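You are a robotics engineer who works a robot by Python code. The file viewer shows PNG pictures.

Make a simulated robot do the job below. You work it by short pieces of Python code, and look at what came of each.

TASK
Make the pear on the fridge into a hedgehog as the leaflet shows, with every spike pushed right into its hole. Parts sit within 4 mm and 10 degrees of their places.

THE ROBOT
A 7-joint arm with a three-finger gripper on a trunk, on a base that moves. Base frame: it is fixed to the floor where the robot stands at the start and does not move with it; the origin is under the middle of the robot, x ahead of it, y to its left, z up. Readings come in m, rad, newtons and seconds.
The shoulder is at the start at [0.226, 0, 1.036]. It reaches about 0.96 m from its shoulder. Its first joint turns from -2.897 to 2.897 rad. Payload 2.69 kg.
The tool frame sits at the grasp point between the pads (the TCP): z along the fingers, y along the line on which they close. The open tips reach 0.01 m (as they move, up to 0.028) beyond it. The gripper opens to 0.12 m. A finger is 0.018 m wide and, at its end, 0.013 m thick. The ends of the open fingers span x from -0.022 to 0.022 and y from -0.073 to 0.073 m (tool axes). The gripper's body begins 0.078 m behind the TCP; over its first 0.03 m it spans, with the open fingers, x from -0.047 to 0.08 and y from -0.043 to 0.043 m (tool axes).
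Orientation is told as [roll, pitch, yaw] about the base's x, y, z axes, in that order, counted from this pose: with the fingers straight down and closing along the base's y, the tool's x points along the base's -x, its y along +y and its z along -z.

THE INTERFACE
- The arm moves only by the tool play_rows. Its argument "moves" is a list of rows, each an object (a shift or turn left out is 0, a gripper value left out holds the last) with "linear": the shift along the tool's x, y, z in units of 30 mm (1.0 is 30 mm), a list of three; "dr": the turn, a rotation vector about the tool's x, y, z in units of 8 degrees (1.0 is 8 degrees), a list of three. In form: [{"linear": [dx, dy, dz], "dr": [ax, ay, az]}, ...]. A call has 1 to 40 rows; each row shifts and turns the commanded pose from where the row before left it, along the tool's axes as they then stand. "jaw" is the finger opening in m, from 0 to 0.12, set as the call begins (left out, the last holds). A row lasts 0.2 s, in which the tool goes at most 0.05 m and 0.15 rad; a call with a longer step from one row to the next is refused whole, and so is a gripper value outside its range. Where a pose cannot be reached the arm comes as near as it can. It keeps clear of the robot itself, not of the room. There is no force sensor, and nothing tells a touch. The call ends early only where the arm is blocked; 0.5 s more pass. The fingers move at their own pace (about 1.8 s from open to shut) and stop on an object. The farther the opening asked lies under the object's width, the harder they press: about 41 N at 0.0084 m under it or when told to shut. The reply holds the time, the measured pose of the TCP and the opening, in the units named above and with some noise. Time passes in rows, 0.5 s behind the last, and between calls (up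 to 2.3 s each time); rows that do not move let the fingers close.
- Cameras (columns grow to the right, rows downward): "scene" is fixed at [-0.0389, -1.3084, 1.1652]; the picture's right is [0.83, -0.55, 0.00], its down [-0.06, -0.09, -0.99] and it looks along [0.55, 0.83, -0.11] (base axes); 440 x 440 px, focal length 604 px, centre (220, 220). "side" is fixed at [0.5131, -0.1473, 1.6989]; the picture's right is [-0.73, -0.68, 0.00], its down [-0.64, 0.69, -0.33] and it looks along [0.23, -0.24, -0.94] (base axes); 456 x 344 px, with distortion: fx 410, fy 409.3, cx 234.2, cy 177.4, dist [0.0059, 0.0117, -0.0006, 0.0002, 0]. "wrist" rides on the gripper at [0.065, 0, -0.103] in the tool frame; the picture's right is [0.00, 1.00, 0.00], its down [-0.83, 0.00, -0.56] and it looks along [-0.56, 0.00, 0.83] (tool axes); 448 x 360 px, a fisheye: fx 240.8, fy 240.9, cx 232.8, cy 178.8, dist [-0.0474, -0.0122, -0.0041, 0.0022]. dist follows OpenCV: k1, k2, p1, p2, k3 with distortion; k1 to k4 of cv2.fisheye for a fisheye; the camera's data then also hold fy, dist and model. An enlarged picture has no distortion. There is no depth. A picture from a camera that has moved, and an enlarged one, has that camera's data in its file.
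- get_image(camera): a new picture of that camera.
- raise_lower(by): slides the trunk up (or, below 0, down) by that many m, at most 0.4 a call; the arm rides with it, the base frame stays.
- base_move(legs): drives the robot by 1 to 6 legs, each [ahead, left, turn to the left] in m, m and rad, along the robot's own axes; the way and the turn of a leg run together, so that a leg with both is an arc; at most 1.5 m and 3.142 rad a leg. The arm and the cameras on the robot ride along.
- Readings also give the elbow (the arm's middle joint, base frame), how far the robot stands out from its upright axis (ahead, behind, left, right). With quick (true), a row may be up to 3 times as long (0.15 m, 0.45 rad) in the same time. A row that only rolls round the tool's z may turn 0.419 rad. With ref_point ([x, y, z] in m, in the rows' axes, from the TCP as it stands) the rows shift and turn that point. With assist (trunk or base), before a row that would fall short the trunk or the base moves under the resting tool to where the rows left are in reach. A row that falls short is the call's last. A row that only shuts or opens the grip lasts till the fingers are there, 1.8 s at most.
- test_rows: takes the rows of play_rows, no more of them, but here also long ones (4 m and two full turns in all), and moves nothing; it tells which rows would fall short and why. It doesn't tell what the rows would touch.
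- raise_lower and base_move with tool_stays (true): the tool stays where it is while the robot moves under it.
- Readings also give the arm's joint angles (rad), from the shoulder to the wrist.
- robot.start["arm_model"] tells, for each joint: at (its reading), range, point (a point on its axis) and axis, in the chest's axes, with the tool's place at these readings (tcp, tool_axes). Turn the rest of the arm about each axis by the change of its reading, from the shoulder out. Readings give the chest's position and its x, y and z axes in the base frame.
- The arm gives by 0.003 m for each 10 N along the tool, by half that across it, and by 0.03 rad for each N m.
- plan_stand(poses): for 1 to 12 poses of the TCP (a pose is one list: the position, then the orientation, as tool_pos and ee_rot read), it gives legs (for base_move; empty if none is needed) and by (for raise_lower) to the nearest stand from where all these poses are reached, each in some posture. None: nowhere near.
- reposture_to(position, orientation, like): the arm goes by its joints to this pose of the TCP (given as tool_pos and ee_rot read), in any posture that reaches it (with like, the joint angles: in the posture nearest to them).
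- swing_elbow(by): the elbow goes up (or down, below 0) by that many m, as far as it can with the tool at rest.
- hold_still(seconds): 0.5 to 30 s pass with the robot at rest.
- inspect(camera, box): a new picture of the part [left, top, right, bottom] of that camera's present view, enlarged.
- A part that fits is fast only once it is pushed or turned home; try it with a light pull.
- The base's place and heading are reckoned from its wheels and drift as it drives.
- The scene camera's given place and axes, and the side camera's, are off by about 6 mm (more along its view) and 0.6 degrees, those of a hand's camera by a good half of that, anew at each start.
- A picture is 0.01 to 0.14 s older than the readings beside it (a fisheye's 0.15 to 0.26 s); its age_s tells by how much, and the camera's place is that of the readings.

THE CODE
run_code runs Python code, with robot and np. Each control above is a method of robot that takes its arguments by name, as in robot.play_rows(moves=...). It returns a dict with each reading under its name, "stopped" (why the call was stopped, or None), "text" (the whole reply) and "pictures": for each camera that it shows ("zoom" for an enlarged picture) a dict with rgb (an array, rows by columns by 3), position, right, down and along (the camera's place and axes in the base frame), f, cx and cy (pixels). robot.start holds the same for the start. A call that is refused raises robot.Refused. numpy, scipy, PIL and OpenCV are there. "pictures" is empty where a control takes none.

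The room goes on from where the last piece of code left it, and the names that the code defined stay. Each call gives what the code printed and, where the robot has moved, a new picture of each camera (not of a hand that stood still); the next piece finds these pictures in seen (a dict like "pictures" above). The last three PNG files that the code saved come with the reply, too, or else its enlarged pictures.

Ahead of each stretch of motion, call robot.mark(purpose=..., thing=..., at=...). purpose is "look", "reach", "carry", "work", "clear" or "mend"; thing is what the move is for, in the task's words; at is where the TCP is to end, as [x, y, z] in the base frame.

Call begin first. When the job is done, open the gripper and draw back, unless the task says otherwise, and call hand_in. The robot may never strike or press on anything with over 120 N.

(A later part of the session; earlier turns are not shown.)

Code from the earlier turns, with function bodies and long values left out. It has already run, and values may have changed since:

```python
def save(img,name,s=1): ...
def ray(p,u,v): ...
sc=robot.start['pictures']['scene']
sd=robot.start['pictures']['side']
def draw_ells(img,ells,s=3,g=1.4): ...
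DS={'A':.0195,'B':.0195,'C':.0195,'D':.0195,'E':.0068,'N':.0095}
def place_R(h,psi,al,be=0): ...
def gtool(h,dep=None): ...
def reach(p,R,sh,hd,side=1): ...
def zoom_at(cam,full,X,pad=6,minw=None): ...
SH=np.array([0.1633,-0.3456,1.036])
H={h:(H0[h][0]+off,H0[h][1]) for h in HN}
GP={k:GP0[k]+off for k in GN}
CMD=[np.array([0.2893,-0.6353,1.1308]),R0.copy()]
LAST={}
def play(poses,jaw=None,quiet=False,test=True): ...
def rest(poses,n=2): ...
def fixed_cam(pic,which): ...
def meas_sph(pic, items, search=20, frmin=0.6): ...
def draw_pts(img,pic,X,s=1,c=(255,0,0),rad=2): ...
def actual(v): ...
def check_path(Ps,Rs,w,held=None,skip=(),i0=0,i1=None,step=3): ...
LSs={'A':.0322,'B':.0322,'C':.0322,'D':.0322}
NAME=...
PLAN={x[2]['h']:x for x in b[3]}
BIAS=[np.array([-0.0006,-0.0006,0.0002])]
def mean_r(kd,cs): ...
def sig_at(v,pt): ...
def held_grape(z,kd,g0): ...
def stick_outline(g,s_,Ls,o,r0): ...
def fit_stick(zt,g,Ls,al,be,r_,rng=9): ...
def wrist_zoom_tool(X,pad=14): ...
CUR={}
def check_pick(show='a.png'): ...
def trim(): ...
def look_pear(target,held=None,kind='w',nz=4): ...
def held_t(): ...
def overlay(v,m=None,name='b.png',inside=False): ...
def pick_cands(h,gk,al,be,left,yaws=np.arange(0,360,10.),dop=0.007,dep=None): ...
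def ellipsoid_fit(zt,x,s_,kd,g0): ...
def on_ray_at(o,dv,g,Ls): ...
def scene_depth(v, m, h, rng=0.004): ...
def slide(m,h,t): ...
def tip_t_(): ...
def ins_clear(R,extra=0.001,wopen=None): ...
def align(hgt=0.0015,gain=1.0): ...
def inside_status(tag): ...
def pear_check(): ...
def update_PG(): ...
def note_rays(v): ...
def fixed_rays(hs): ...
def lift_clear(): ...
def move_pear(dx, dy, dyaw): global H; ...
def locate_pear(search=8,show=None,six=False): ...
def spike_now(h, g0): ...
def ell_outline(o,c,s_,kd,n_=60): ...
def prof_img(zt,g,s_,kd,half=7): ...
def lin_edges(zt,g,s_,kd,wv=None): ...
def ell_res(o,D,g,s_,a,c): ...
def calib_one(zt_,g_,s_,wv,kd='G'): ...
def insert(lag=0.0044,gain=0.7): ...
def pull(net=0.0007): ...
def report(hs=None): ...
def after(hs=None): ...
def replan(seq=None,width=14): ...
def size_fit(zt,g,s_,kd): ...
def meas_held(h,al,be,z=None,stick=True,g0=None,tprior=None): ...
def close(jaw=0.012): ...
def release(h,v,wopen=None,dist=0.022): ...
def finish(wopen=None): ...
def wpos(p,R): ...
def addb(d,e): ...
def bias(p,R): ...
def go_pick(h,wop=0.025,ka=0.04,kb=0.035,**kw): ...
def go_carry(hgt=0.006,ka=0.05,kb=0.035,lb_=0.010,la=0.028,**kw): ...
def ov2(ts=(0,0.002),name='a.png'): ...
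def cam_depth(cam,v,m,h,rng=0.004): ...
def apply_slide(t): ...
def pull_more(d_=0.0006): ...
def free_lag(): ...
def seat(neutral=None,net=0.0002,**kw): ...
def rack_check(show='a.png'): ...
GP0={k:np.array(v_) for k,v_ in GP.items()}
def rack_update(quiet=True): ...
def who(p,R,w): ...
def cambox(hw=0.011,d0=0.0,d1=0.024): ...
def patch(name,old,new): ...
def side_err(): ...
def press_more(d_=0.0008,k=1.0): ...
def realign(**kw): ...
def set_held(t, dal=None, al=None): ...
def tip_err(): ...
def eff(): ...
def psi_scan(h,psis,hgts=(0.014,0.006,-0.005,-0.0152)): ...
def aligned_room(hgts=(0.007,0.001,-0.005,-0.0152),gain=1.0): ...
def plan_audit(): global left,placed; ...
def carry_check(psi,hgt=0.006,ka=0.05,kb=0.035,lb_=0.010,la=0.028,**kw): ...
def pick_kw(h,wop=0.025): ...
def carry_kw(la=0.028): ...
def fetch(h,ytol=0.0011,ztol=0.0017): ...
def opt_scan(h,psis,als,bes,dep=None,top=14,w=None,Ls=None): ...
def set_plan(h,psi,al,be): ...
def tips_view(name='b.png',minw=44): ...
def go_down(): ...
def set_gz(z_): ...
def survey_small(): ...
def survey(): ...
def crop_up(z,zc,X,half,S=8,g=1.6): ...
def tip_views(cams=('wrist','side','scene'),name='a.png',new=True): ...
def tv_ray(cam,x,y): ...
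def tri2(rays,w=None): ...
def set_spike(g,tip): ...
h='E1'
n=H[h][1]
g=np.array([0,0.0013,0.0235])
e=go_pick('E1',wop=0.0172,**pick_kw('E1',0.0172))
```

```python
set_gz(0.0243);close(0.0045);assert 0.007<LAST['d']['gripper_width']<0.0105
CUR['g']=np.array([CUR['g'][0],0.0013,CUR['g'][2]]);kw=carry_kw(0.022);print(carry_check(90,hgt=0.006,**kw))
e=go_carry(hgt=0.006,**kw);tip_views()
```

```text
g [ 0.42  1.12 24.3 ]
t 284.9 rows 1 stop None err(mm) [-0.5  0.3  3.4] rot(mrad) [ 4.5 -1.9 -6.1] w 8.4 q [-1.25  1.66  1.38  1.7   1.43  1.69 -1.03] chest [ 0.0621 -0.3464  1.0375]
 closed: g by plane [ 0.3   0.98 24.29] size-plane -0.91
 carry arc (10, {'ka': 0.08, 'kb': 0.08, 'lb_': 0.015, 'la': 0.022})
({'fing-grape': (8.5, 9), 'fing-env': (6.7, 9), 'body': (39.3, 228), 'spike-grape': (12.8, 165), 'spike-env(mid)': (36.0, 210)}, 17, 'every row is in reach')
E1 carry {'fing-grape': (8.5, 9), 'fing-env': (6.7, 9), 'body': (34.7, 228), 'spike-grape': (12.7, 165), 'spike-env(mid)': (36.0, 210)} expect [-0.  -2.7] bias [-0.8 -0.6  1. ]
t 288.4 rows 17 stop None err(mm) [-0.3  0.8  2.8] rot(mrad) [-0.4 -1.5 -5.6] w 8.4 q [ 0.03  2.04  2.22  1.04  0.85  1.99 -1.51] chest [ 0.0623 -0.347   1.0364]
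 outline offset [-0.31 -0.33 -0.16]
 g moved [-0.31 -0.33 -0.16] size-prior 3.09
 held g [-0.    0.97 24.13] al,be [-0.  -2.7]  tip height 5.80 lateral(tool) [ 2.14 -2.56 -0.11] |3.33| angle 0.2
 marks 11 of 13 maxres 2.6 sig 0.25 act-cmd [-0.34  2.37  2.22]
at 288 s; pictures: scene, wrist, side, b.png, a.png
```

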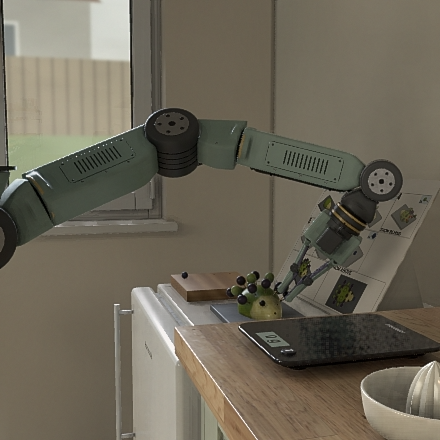

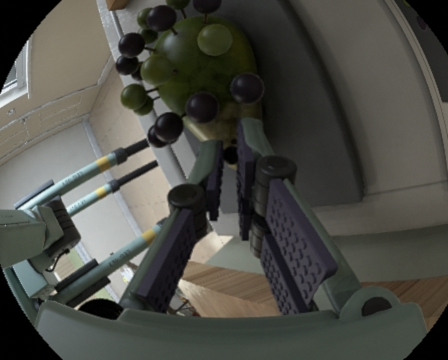

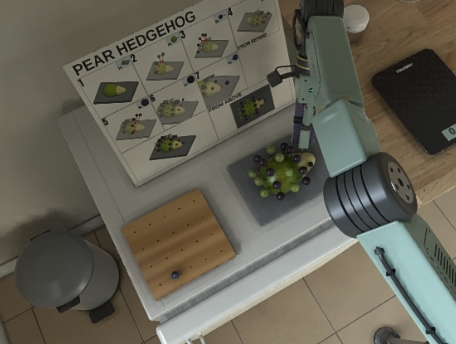

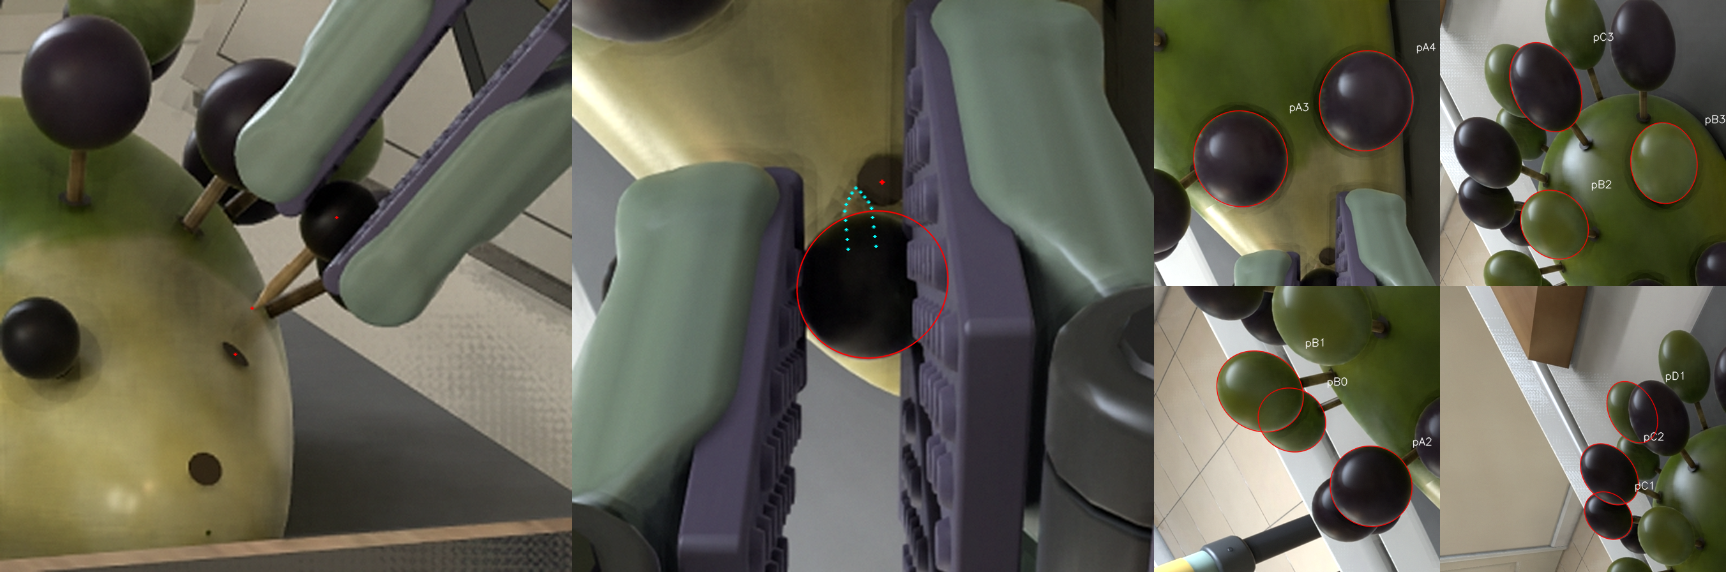

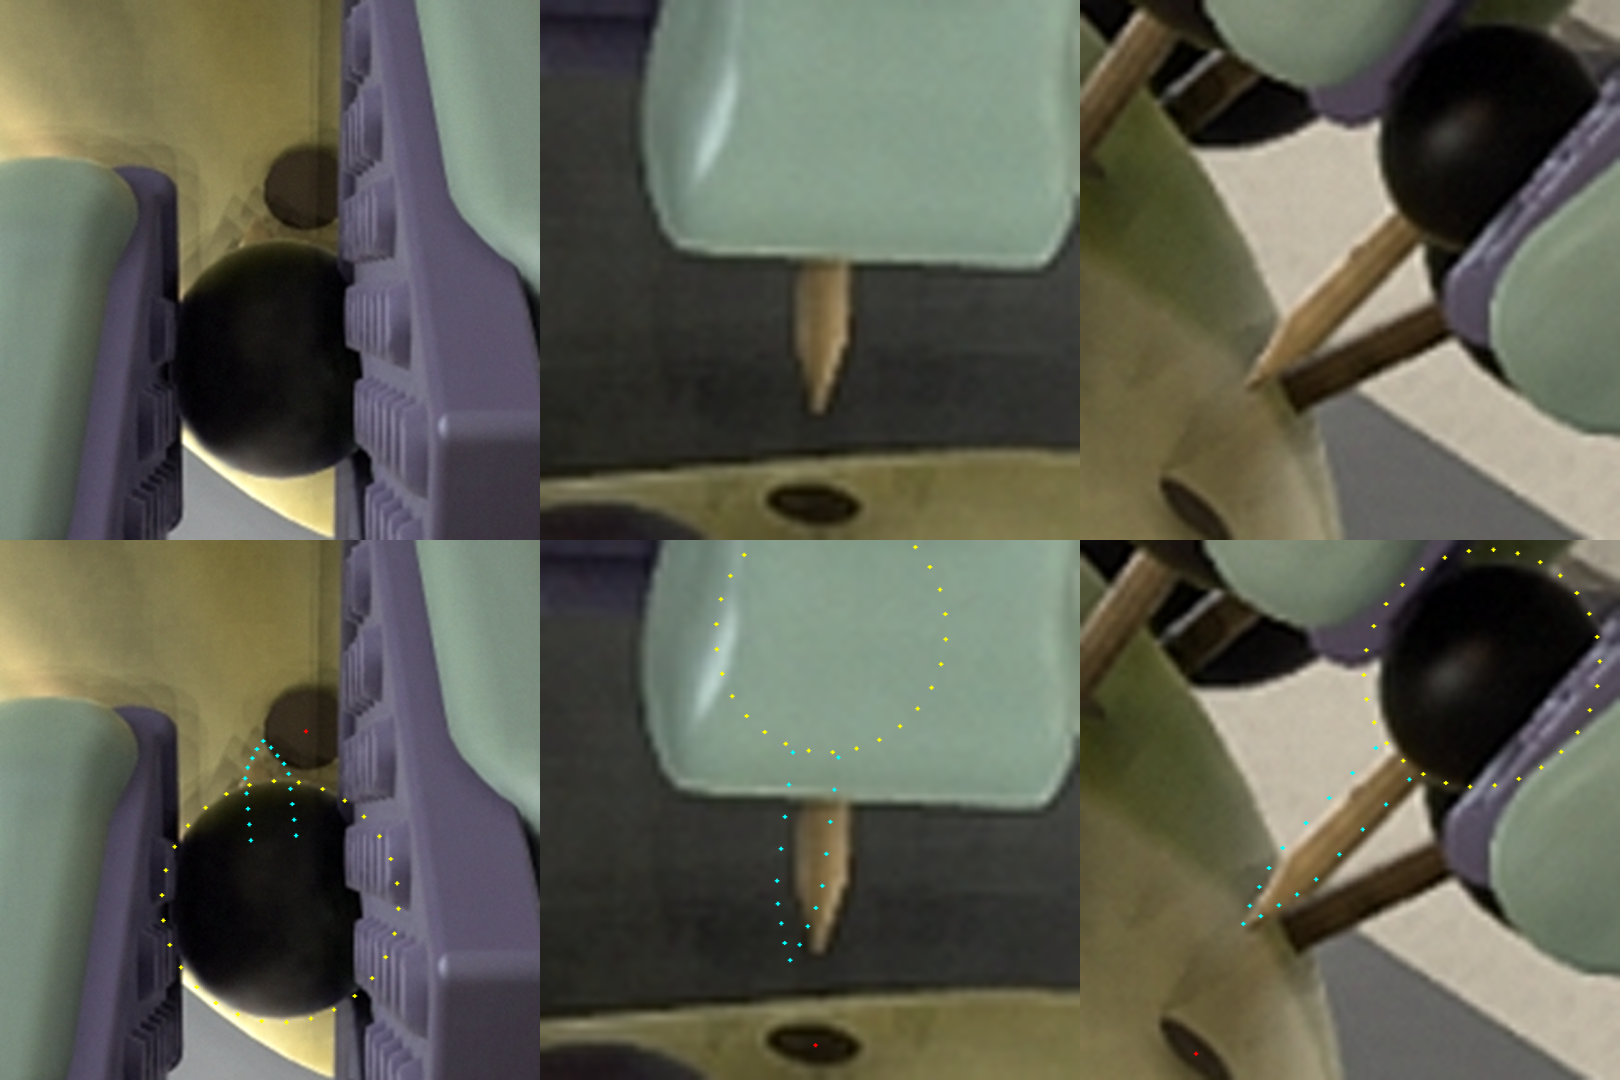

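```python
pa,Ra=actual(CUR['v'])
T,rt=tri2([tv_ray('side',279,414),tv_ray('scene',167,387)]);G,rg=tri2([tv_ray('wrist',292,360),tv_ray('scene',416,143)],[3,1])
tt=(T-pa)@Ra;gg=(G-pa)@Ra;print(tt*1000,rt,gg*1000,rg,np.linalg.norm(tt-gg)*1000)
set_spike(gg,tt);tip_views(new=False);aligned_room((0.002,DS['E']-LSs['E']-0.0003))
```

```text
[-1.3766  0.3265 41.4418] [0.06, 0.06] [ 0.0364  1.6206 24.2534] [0.11, 0.32] 17.294791125252573
 held g [ 0.04  1.62 24.25] al,be [-4.7 -4.3]  tip height 6.18 lateral(tool) [ 0.76 -2.37 -0.11] |2.49| angle 4.7
 Ls 17.29
0.002 [(8.2, 'A4', 1), (10.3, 'A3', 0), (12.8, 'A3', 1)] {'fing-grape': (8.2, 0), 'fing-env': (15.7, 0), 'body': (54.0, 0)}
-0.011694791125252573 [(8.2, 'A4', 1), (8.9, 'E0', 0), (11.4, 'A3', 0)] {'fing-grape': (8.2, 0), 'fing-env': (2.0, 0), 'body': (54.6, 0)}
at 288 s; pictures: a.png
```

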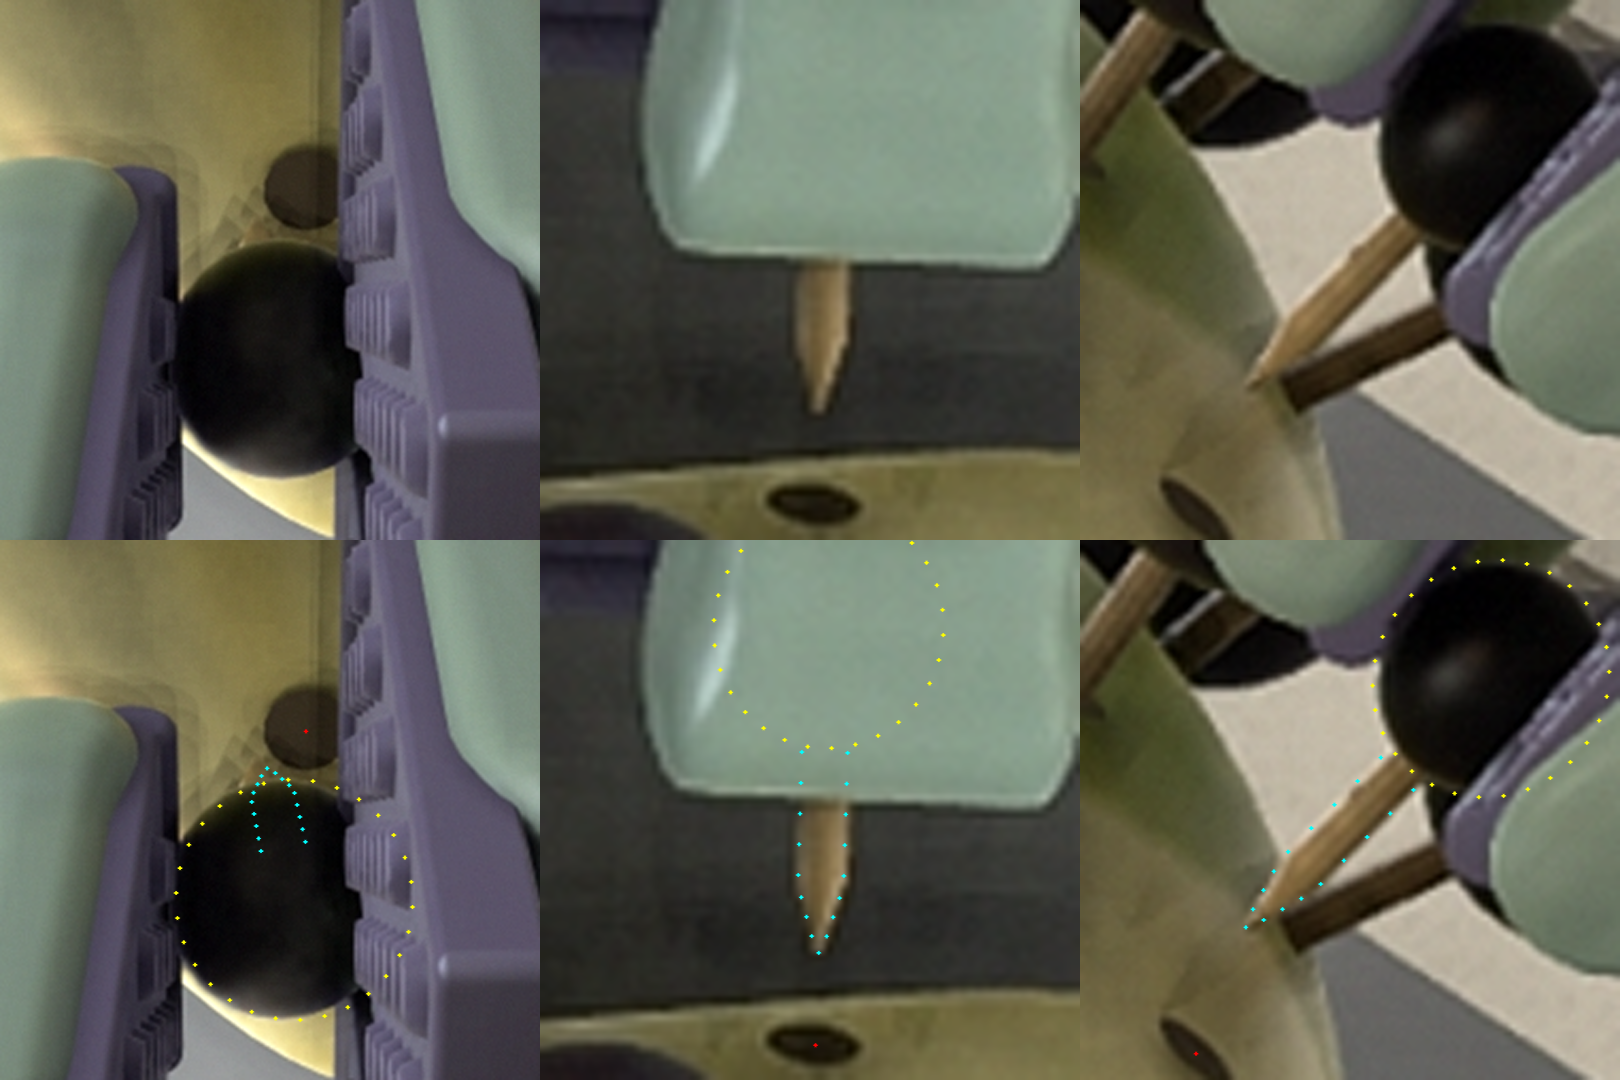

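```python
BIAS[0]=bias(CMD[0],CMD[1]);print(BIAS[0]);realign(hgt=0.002,gain=0.95);tip_views()
```

```text
[-0.0007  0.0003  0.0014]
 clearance when in {'fing-grape': (7.5, 6), 'fing-env': (1.4, 17), 'body': (53.3, 0)}
t 289.9 rows 7 stop None err(mm) [-1.5 -2.1  0.5] rot(mrad) [ 3.8  3.5 -3. ] w 8.4 q [-0.    2.05  2.15  1.14  0.94  1.96 -1.56] chest [ 0.0629 -0.3464  1.0364]
 outline offset [ 0.11 -0.57  0.06]
 g moved [0. 0. 0.] size-prior 0.31
 held g [ 0.04  1.62 24.25] al,be [-4.7 -4.3]  tip height 1.36 lateral(tool) [-1.03  1.44  0.02] |1.77| angle 0.6
 marks 11 of 12 maxres 2.5 sig 0.24 act-cmd [-0.73  0.26  0.23]
at 290 s; pictures: scene, wrist, side, b.png, a.png
```

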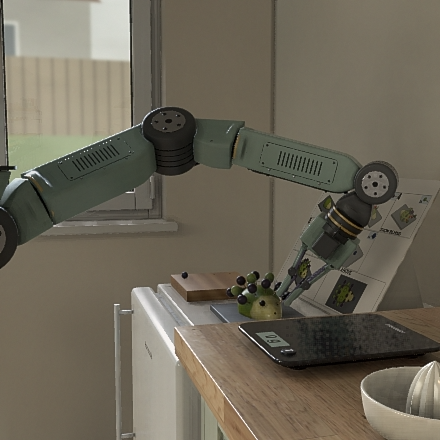

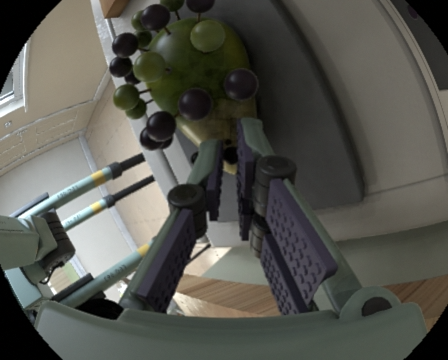

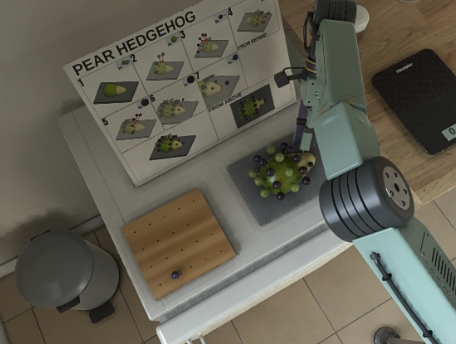

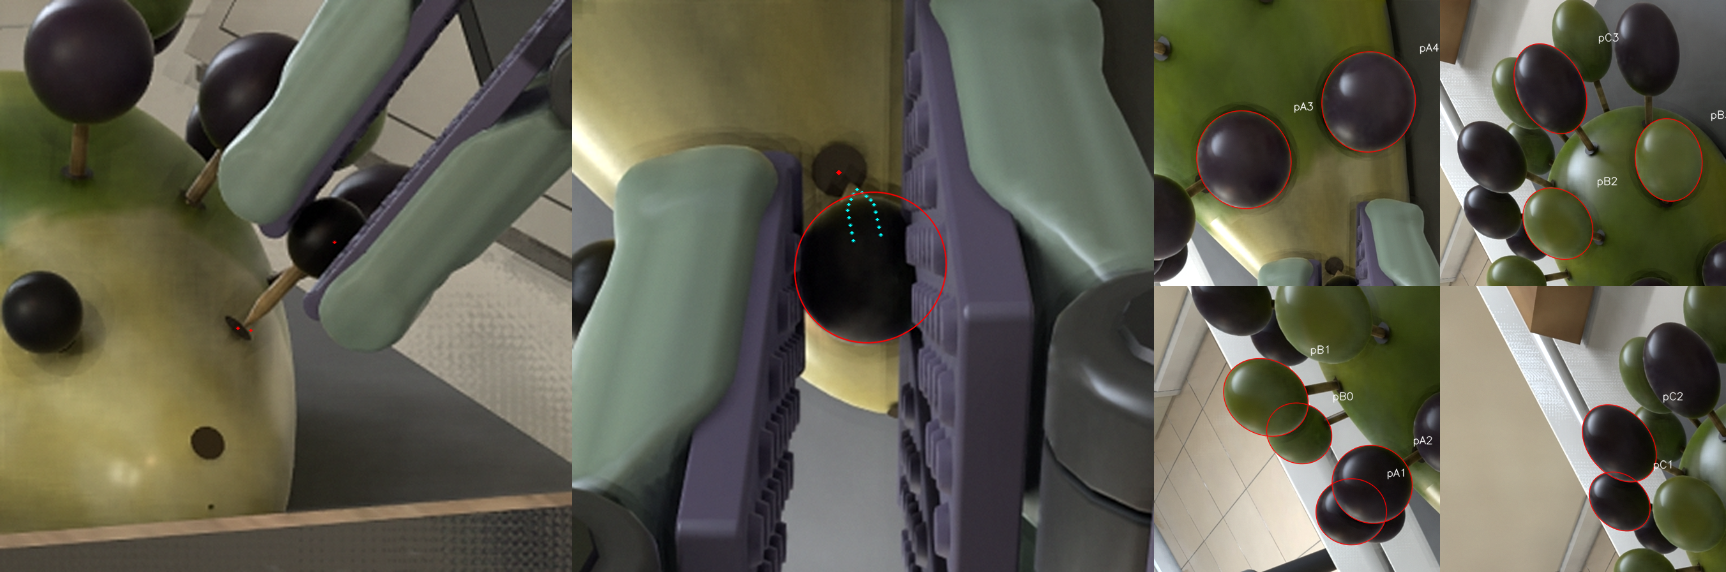

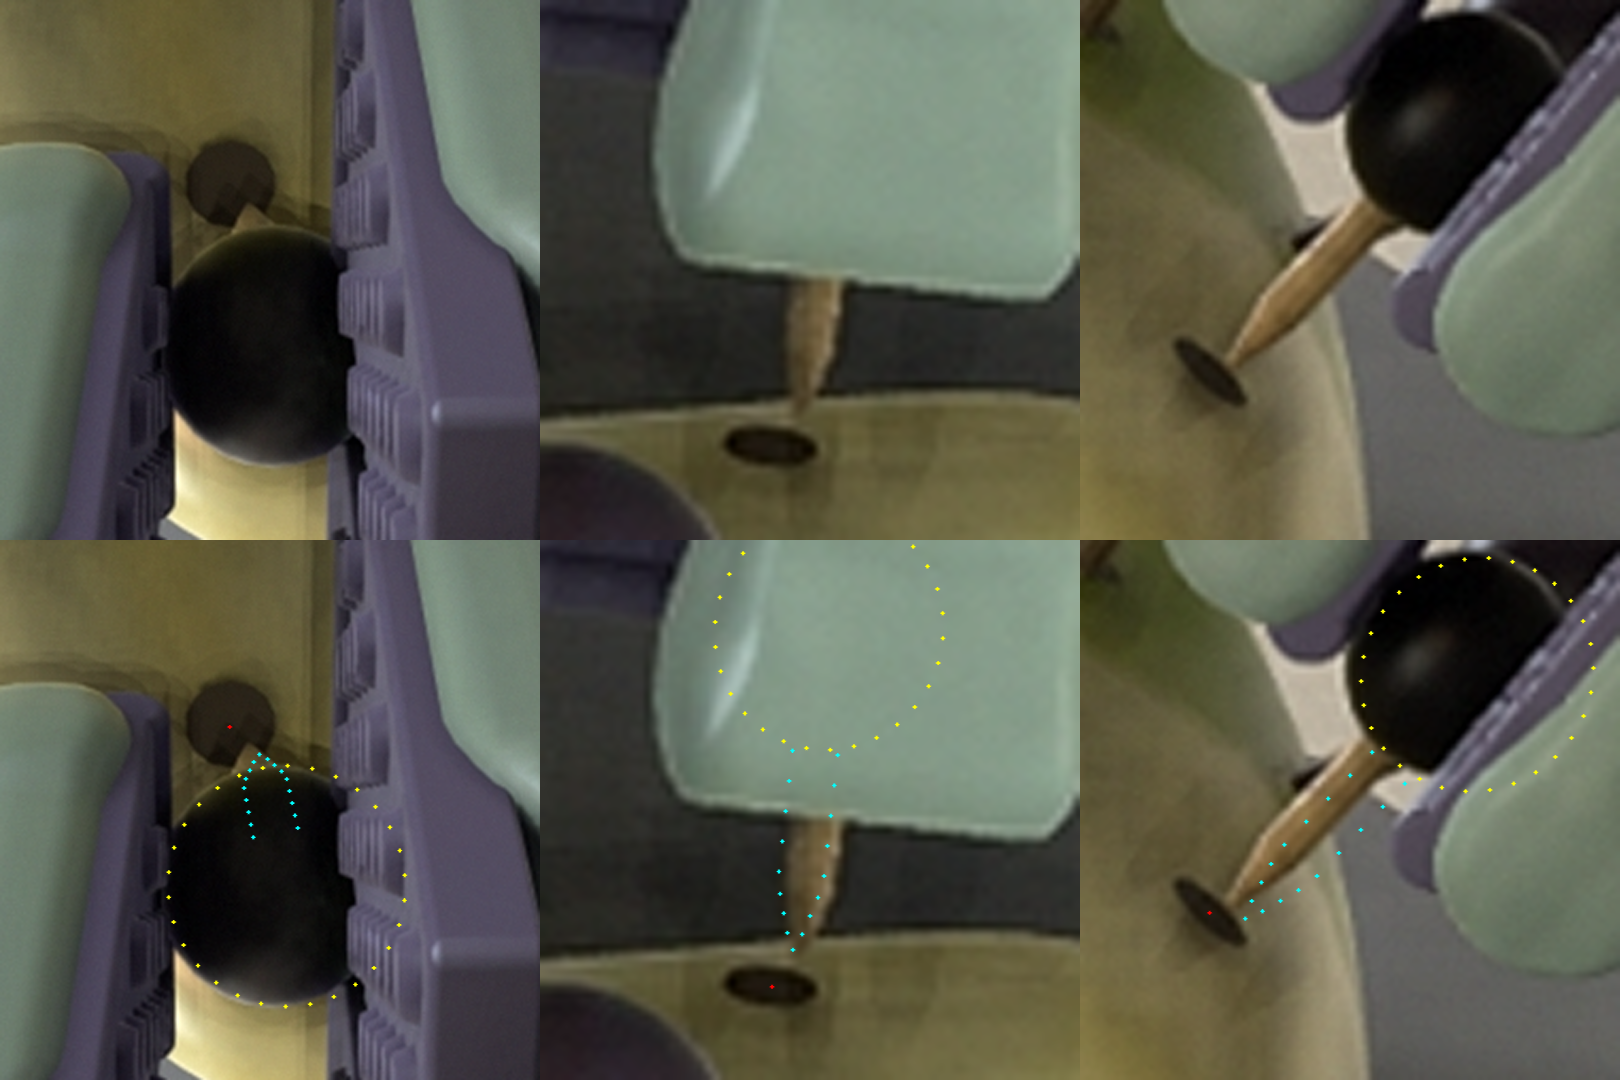

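```python
def shift_to(T):
    v=CUR['v'];pa,Ra=actual(v);d_=T-(pa+Ra@tip_t_());v['x']=v['x']+np.r_[d_,0,0,0];print('shift',np.round(d_@Ra*1000,2));apply_slide(0);CUR['errs'][-1]=tip_err()
T,rt=tri2([tv_ray('side',261,414),tv_ray('scene',146,364)]);print(rt);shift_to(T)
CUR['errs']=CUR['errs'][-1:]*3+CUR['errs'][:1];p2,Ra=eff();n=H['E1'][1];e2=p2+Ra@tip_t_()-H['E1'][0];print('to correct',np.round((e2-n*(e2@n))@Ra*1000,2))
insert(lag=0.0044,gain=0.7);print(locate_pear(search=10));tip_views()
```

```text
[0.18, 0.18]
shift [-0.29 -1.09 -0.23]
 held g [ 0.04  1.62 24.25] al,be [-4.7 -4.3]  tip height 1.50 lateral(tool) [-1.33  0.35 -0.08] |1.38| angle 0.6
to correct [-2.91  1.21 -0.14]
 clearance when in {'fing-grape': (7.5, 6), 'fing-env': (1.4, 17), 'body': (53.5, 0)} free lag -0.14
t 292.0 rows 10 stop None err(mm) [-0.7 -3.4  4.5] rot(mrad) [-3.5 -0.1 -0.8] w 8.4 q [-0.04  2.06  2.14  1.2   0.94  1.92 -1.58] chest [ 0.0627 -0.3467  1.0365]
 pressed: grape height 5.57 (ray 4.42) lateral 0.60 | hand 5.59 cmd 1.13 lag 4.47 | slip [-0.  -0.4 -0. ] marks 10 maxres 3.1 sig 0.22
 pear shift [-0.02  0.06 -0.08] +- [0.09 0.09 1.18] n 26 side 17 maxres 2.5
(array([-0.    ,  0.0001, -0.0001]), array([0.0001, 0.0001, 0.0012]))
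at 292 s; pictures: scene, wrist, side, c.png, a.png
```

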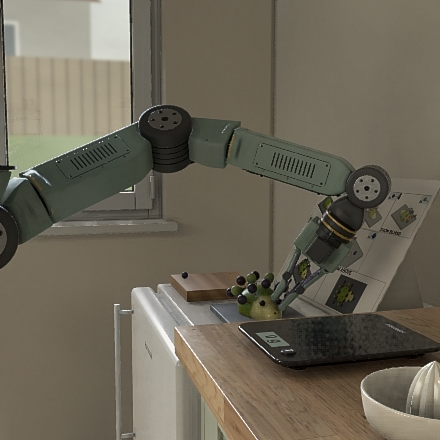

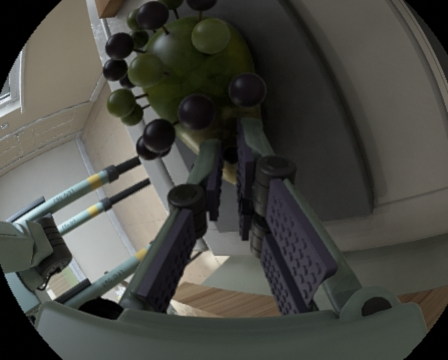

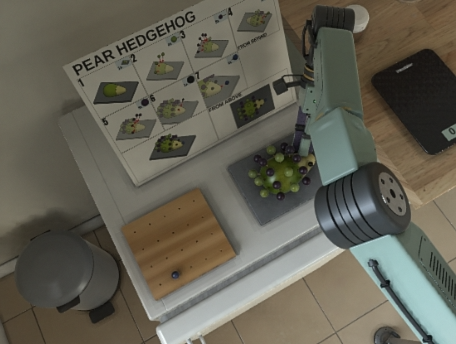

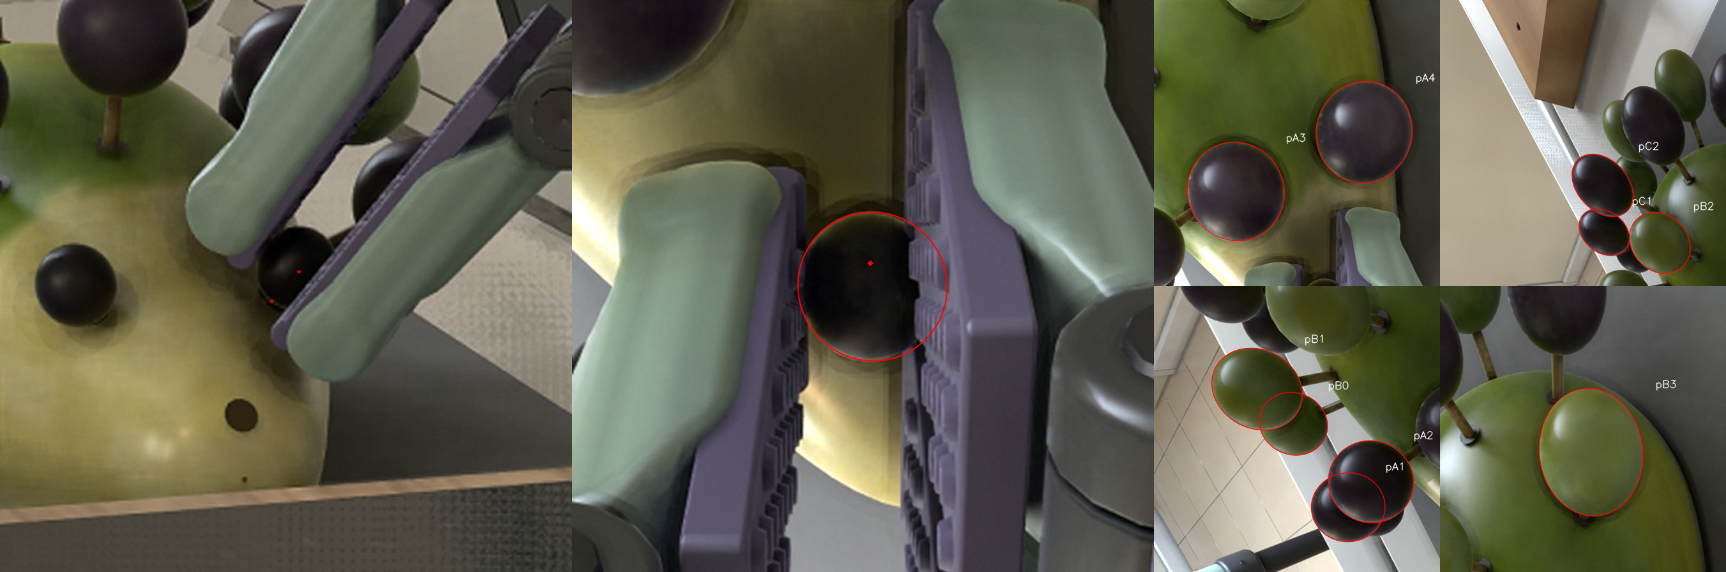

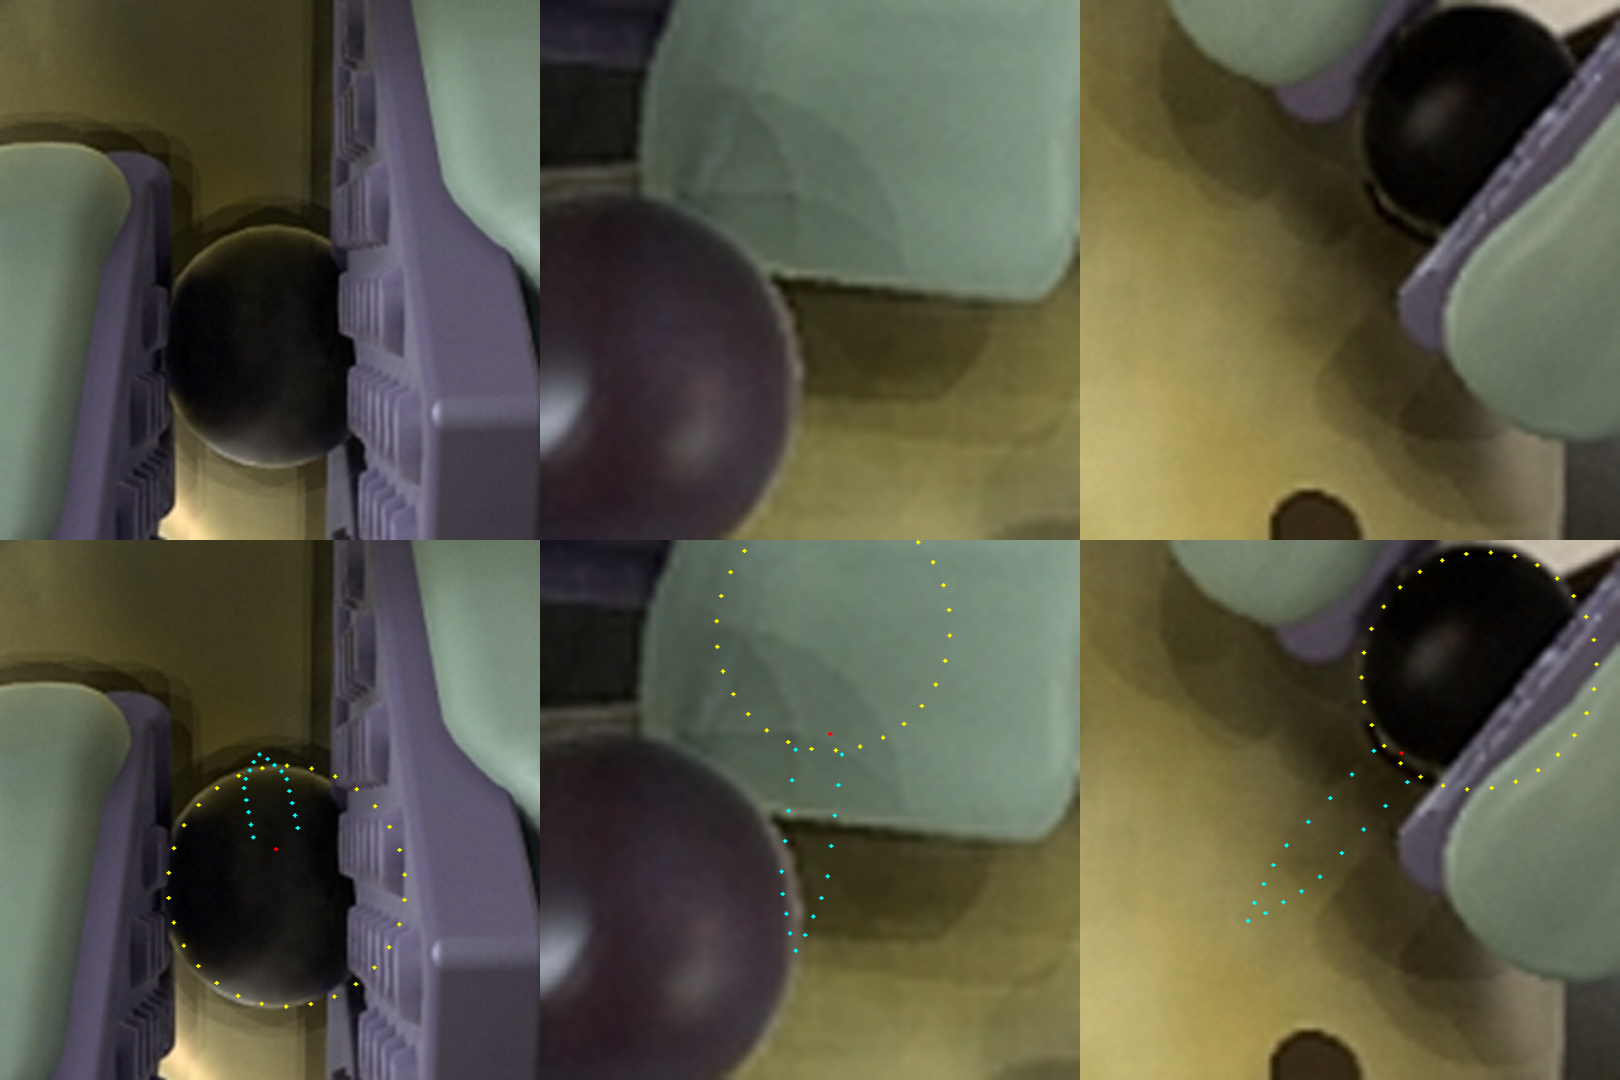

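```python
h='E1';n=H[h][1];pa,Ra=actual(CUR['v']);e_=pa+Ra@CUR['g']-CMD[0]-CMD[1]@CUR['g']-CUR['emean'];e_-=n*(e_@n);print('side lag',np.round(e_@Ra*1000,2),'neutral',CUR['neutral'])
def pull(net=0.0002,side=np.zeros(3)):
    h=CUR['h'];n=H[h][1];d_=CUR['hp']-CUR['hc']-(CUR['neutral']-net);g0=CUR['gh']
    play(rest([(CMD[0]+n*d_*0.65+side,CMD[1]),(CMD[0]+n*d_+side,CMD[1])]));v=inside_status('pulled');print(' spike moved by %.2f'%((CUR['gh']-g0)*1000));return CUR['gh']-g0
pull(0.0003,e_*0.7);print(locate_pear(search=10));tip_views(('wrist','scene'))
```

```text
side lag [-1.64  1.09 -0.04] neutral 7.410172653246046e-05
t 292.9 rows 4 stop None err(mm) [-2.   0.   1.4] rot(mrad) [-0.5  1.   2.3] w 8.4 q [-0.04  2.06  2.14  1.2   0.94  1.92 -1.58] chest [ 0.0629 -0.3465  1.0363]
 pulled: grape height 5.47 (ray 4.26) lateral 0.60 | hand 5.48 cmd 5.82 lag -0.33 | slip [-0.  -0.5 -0. ] marks 10 maxres 2.4 sig 0.21
 spike moved by -0.10
 pear shift [-0.02  0.07 -0.02] +- [0.09 0.09 1.2 ] n 25 side 17 maxres 1.1
(array([-0.    ,  0.0001, -0.    ]), array([0.0001, 0.0001, 0.0012]))
at 293 s; pictures: scene, wrist, side, c.png, a.png
```

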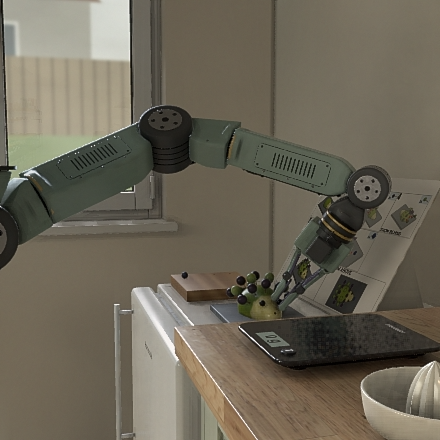

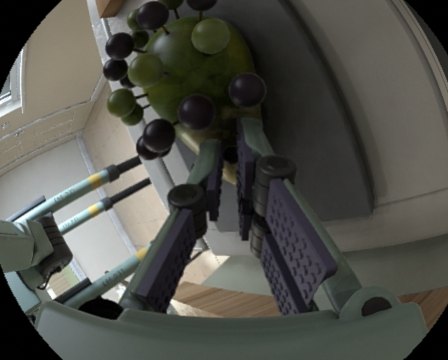

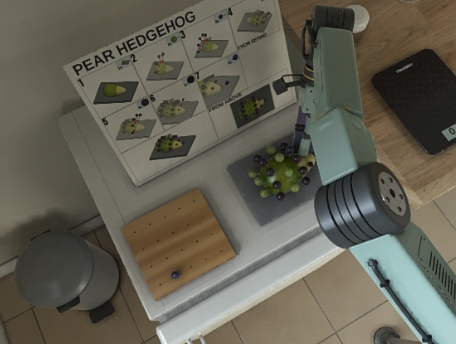

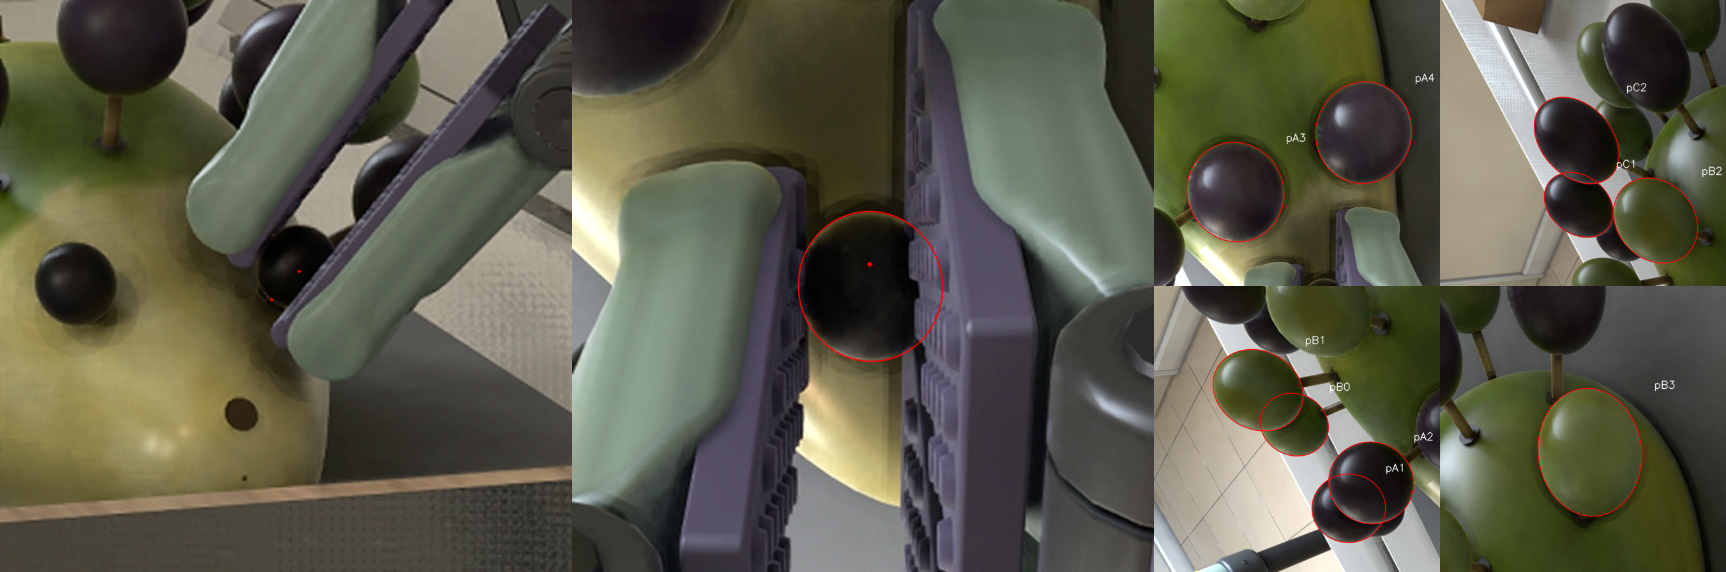

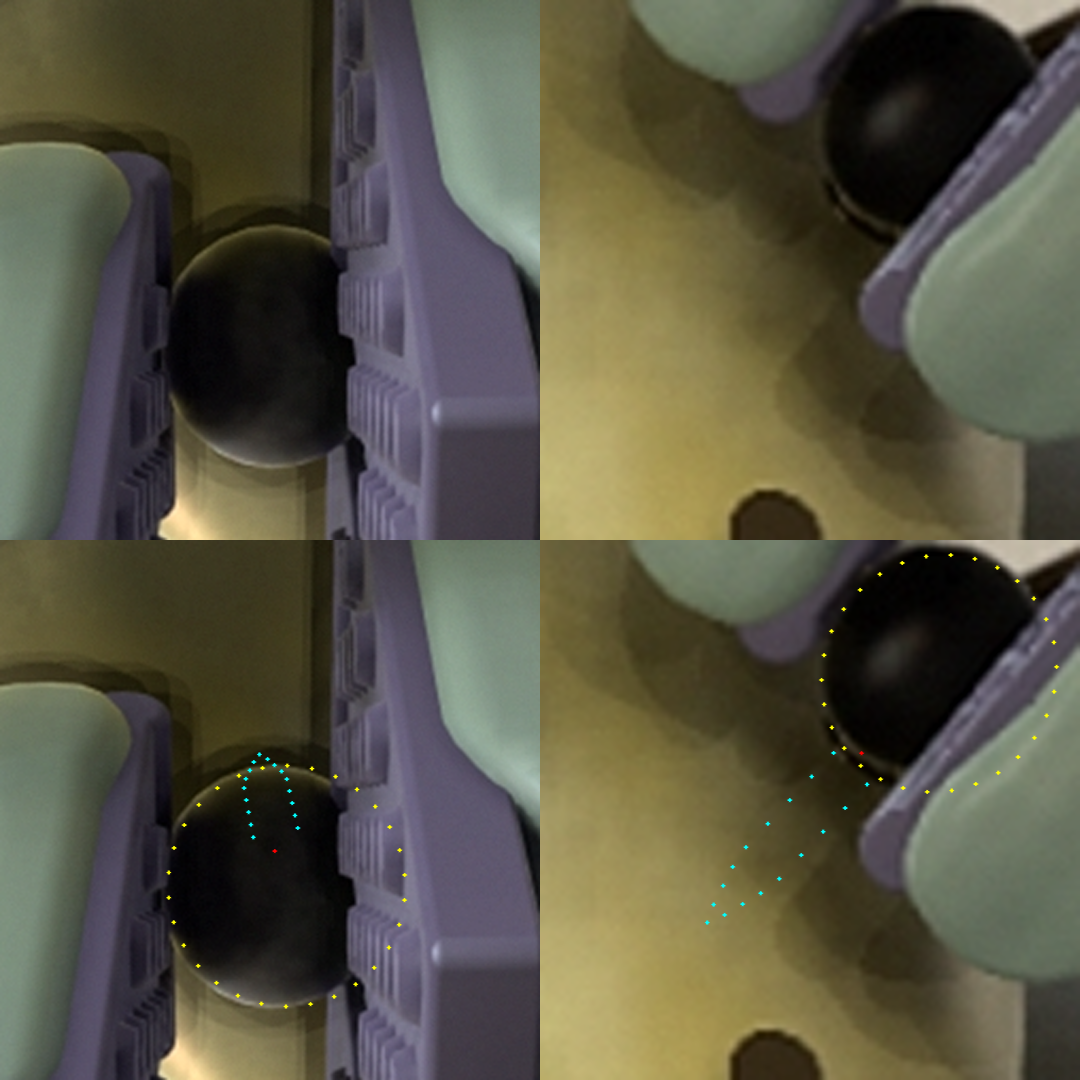

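```python
CUR['fixed']=False;finish(0.0145);rack_update(False);fixed_rays(['E0','E1']);update_PG();report(['E0','E1'])
LSs['N']=0.0197;h='N';n=H[h][1];g=np.array([0,0.0007,0.024]);out=[]
for psi in range(0,360,10):
    for al in (-10,-5,0,5,10,15):
        for be in (-5,0,5):
            R=place_R(h,*np.radians([psi,al,be]));Ps=np.array([H[h][0]+n*t-R@g for t in (0.036,0.02,0.008)]);ck=check_path(Ps,np.tile(R,(3,1,1)),0.0145,step=1)
            if ck['body'][0]>16 and ck['fing-grape'][0]>3:
                m_,Q=reach(Ps,np.tile(R,(3,1,1)),SH,0.0)
                if m_.min()>0.06: out.append((ck['body'][0],psi,al,be,ck['fing-grape'][0],ck['fing-env'][0],round(float(m_.min()),2),np.round(Q[0],1).tolist()))
for o in sorted(out,reverse=True)[:30]: print(o)
```

```text
release open 14.5 f 0.00 {'fing-grape': (7.6, 4), 'fing-env': (2.3, 0), 'body': (53.8, 0)} own 0.5
t 294.5 rows 5 stop None err(mm) [-3.1  0.  -0.3] rot(mrad) [ 2.3  0.6 -4.5] w 14.3 q [ 0.    2.05  2.14  1.12  0.94  1.97 -1.56] chest [ 0.0629 -0.3463  1.0364]
 rack: {'g03': [-1.6, -0.5]} unseen []
  E0 height 5.84 sag 0.00 side -0.08 rays 6
  E1 height 5.90 sag -0.10 side 0.27 rays 3
(29.6, 180, 15, 0, 3.6, 4.8, 0.1, [-0.1, 2.1, 1.9, 1.7, 1.4, 1.9, -2.7])
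(27.2, 180, 15, -5, 4.9, 4.3, 0.09, [-0.1, 2.1, 1.8, 1.8, 1.4, 1.9, -2.7])
(27.0, 170, 15, -5, 5.5, 4.2, 0.09, [-0.1, 2.1, 1.9, 1.7, 1.4, 1.9, -2.5])
(23.8, 170, 15, 0, 4.7, 4.8, 0.08, [-0.0, 2.1, 1.9, 1.6, 1.4, 1.9, -2.5])
(23.6, 190, 15, 0, 3.1, 4.7, 0.09, [-0.1, 2.1, 1.9, 1.7, 1.4, 1.9, -2.9])
(23.2, 160, 15, -5, 6.1, 3.9, 0.1, [-0.1, 2.1, 1.9, 1.7, 1.4, 1.9, -2.3])
(20.5, 180, 10, 0, 5.1, 5.1, 0.08, [0.0, 2.1, 2.0, 1.7, 1.4, 1.9, -2.7])
(20.1, 170, 15, 5, 3.7, 4.1, 0.08, [0.0, 2.1, 2.0, 1.5, 1.3, 1.9, -2.5])
(20.1, 150, 15, -5, 6.5, 4.3, 0.08, [-0.1, 2.1, 1.9, 1.6, 1.3, 1.9, -2.1])
(19.8, 190, 15, -5, 4.7, 4.2, 0.09, [-0.1, 2.1, 1.8, 1.8, 1.5, 1.9, -2.9])
(18.6, 160, 15, 0, 5.6, 4.7, 0.08, [-0.0, 2.1, 2.0, 1.6, 1.3, 1.9, -2.3])
(18.1, 180, 10, -5, 6.4, 4.8, 0.07, [-0.0, 2.1, 1.9, 1.7, 1.5, 1.9, -2.7])
(18.0, 170, 10, -5, 6.8, 4.8, 0.06, [-0.0, 2.1, 1.9, 1.7, 1.5, 1.9, -2.5])
(17.9, 190, 10, 5, 3.3, 4.4, 0.07, [0.0, 2.1, 2.0, 1.6, 1.3, 1.9, -2.9])
(17.8, 140, 15, -5, 6.6, 4.0, 0.08, [-0.0, 2.1, 2.0, 1.6, 1.3, 1.9, -2.0])
(17.2, 220, 15, 5, 5.9, 3.8, 0.09, [-0.1, 2.1, 1.8, 1.8, 1.5, 1.9, 2.9])
(16.5, 130, 15, -5, 7.9, 4.0, 0.06, [0.0, 2.1, 2.0, 1.5, 1.3, 1.9, -1.8])
at 295 s; pictures: scene, wrist, side, 1594_zoom.png, 1595_zoom.png, 1596_zoom.png
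```

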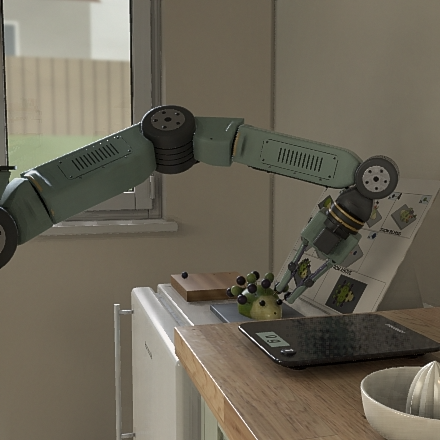

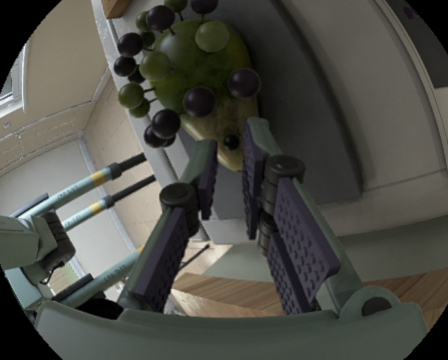

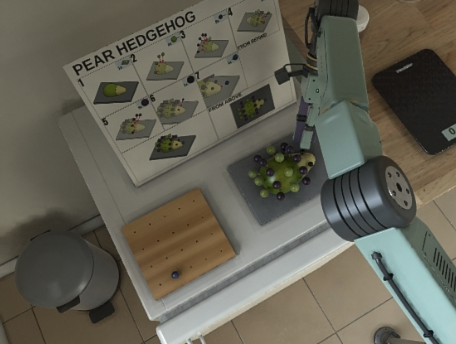

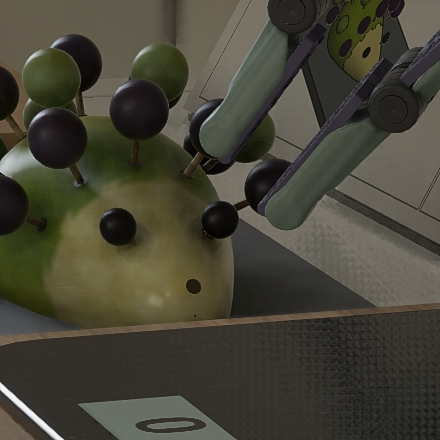

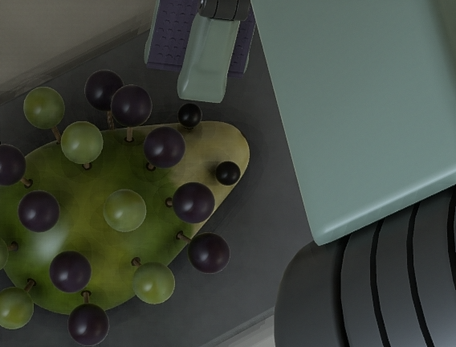

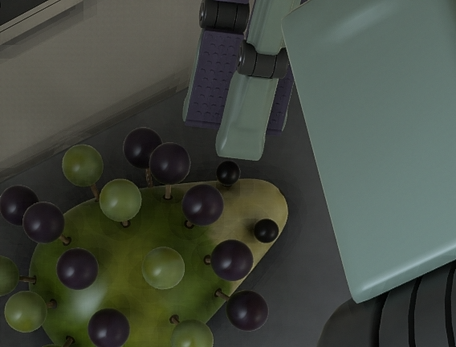

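```python
ims=[];rays=[]
for cam,full in (('scene',sc),('side',sd)):
    z=zoom_at(cam,fixed_cam(full,cam),GP['g03'][None],minw=60);zc=fixed_cam(z,cam);E=meas_sph(zc,{'g':(GP['g03'],0.008)},search=12,frmin=0.5);im=draw_ells(z['rgb'],E,s=2,g=1.5)
    draw_pts(im,zc,GP['g03'][None],2);draw_pts(im,zc,GP0['g03'][None],2,c=(0,255,255));ims.append(im[:680])
    if E: rays.append(ray(zc,*E['g'][:2]))
save(np.hstack(ims),'a.png');X,r_=tri2(rays);print(X,r_,(X-GP0['g03'])*1000,(X-GP['g03'])*1000)
```

```text
[ 0.6618 -0.1326  0.8847] [0.02, 0.02] [-1.5806 -0.978   0.1107] [0.0478 0.0526 0.1107]
at 295 s; pictures: a.png
```

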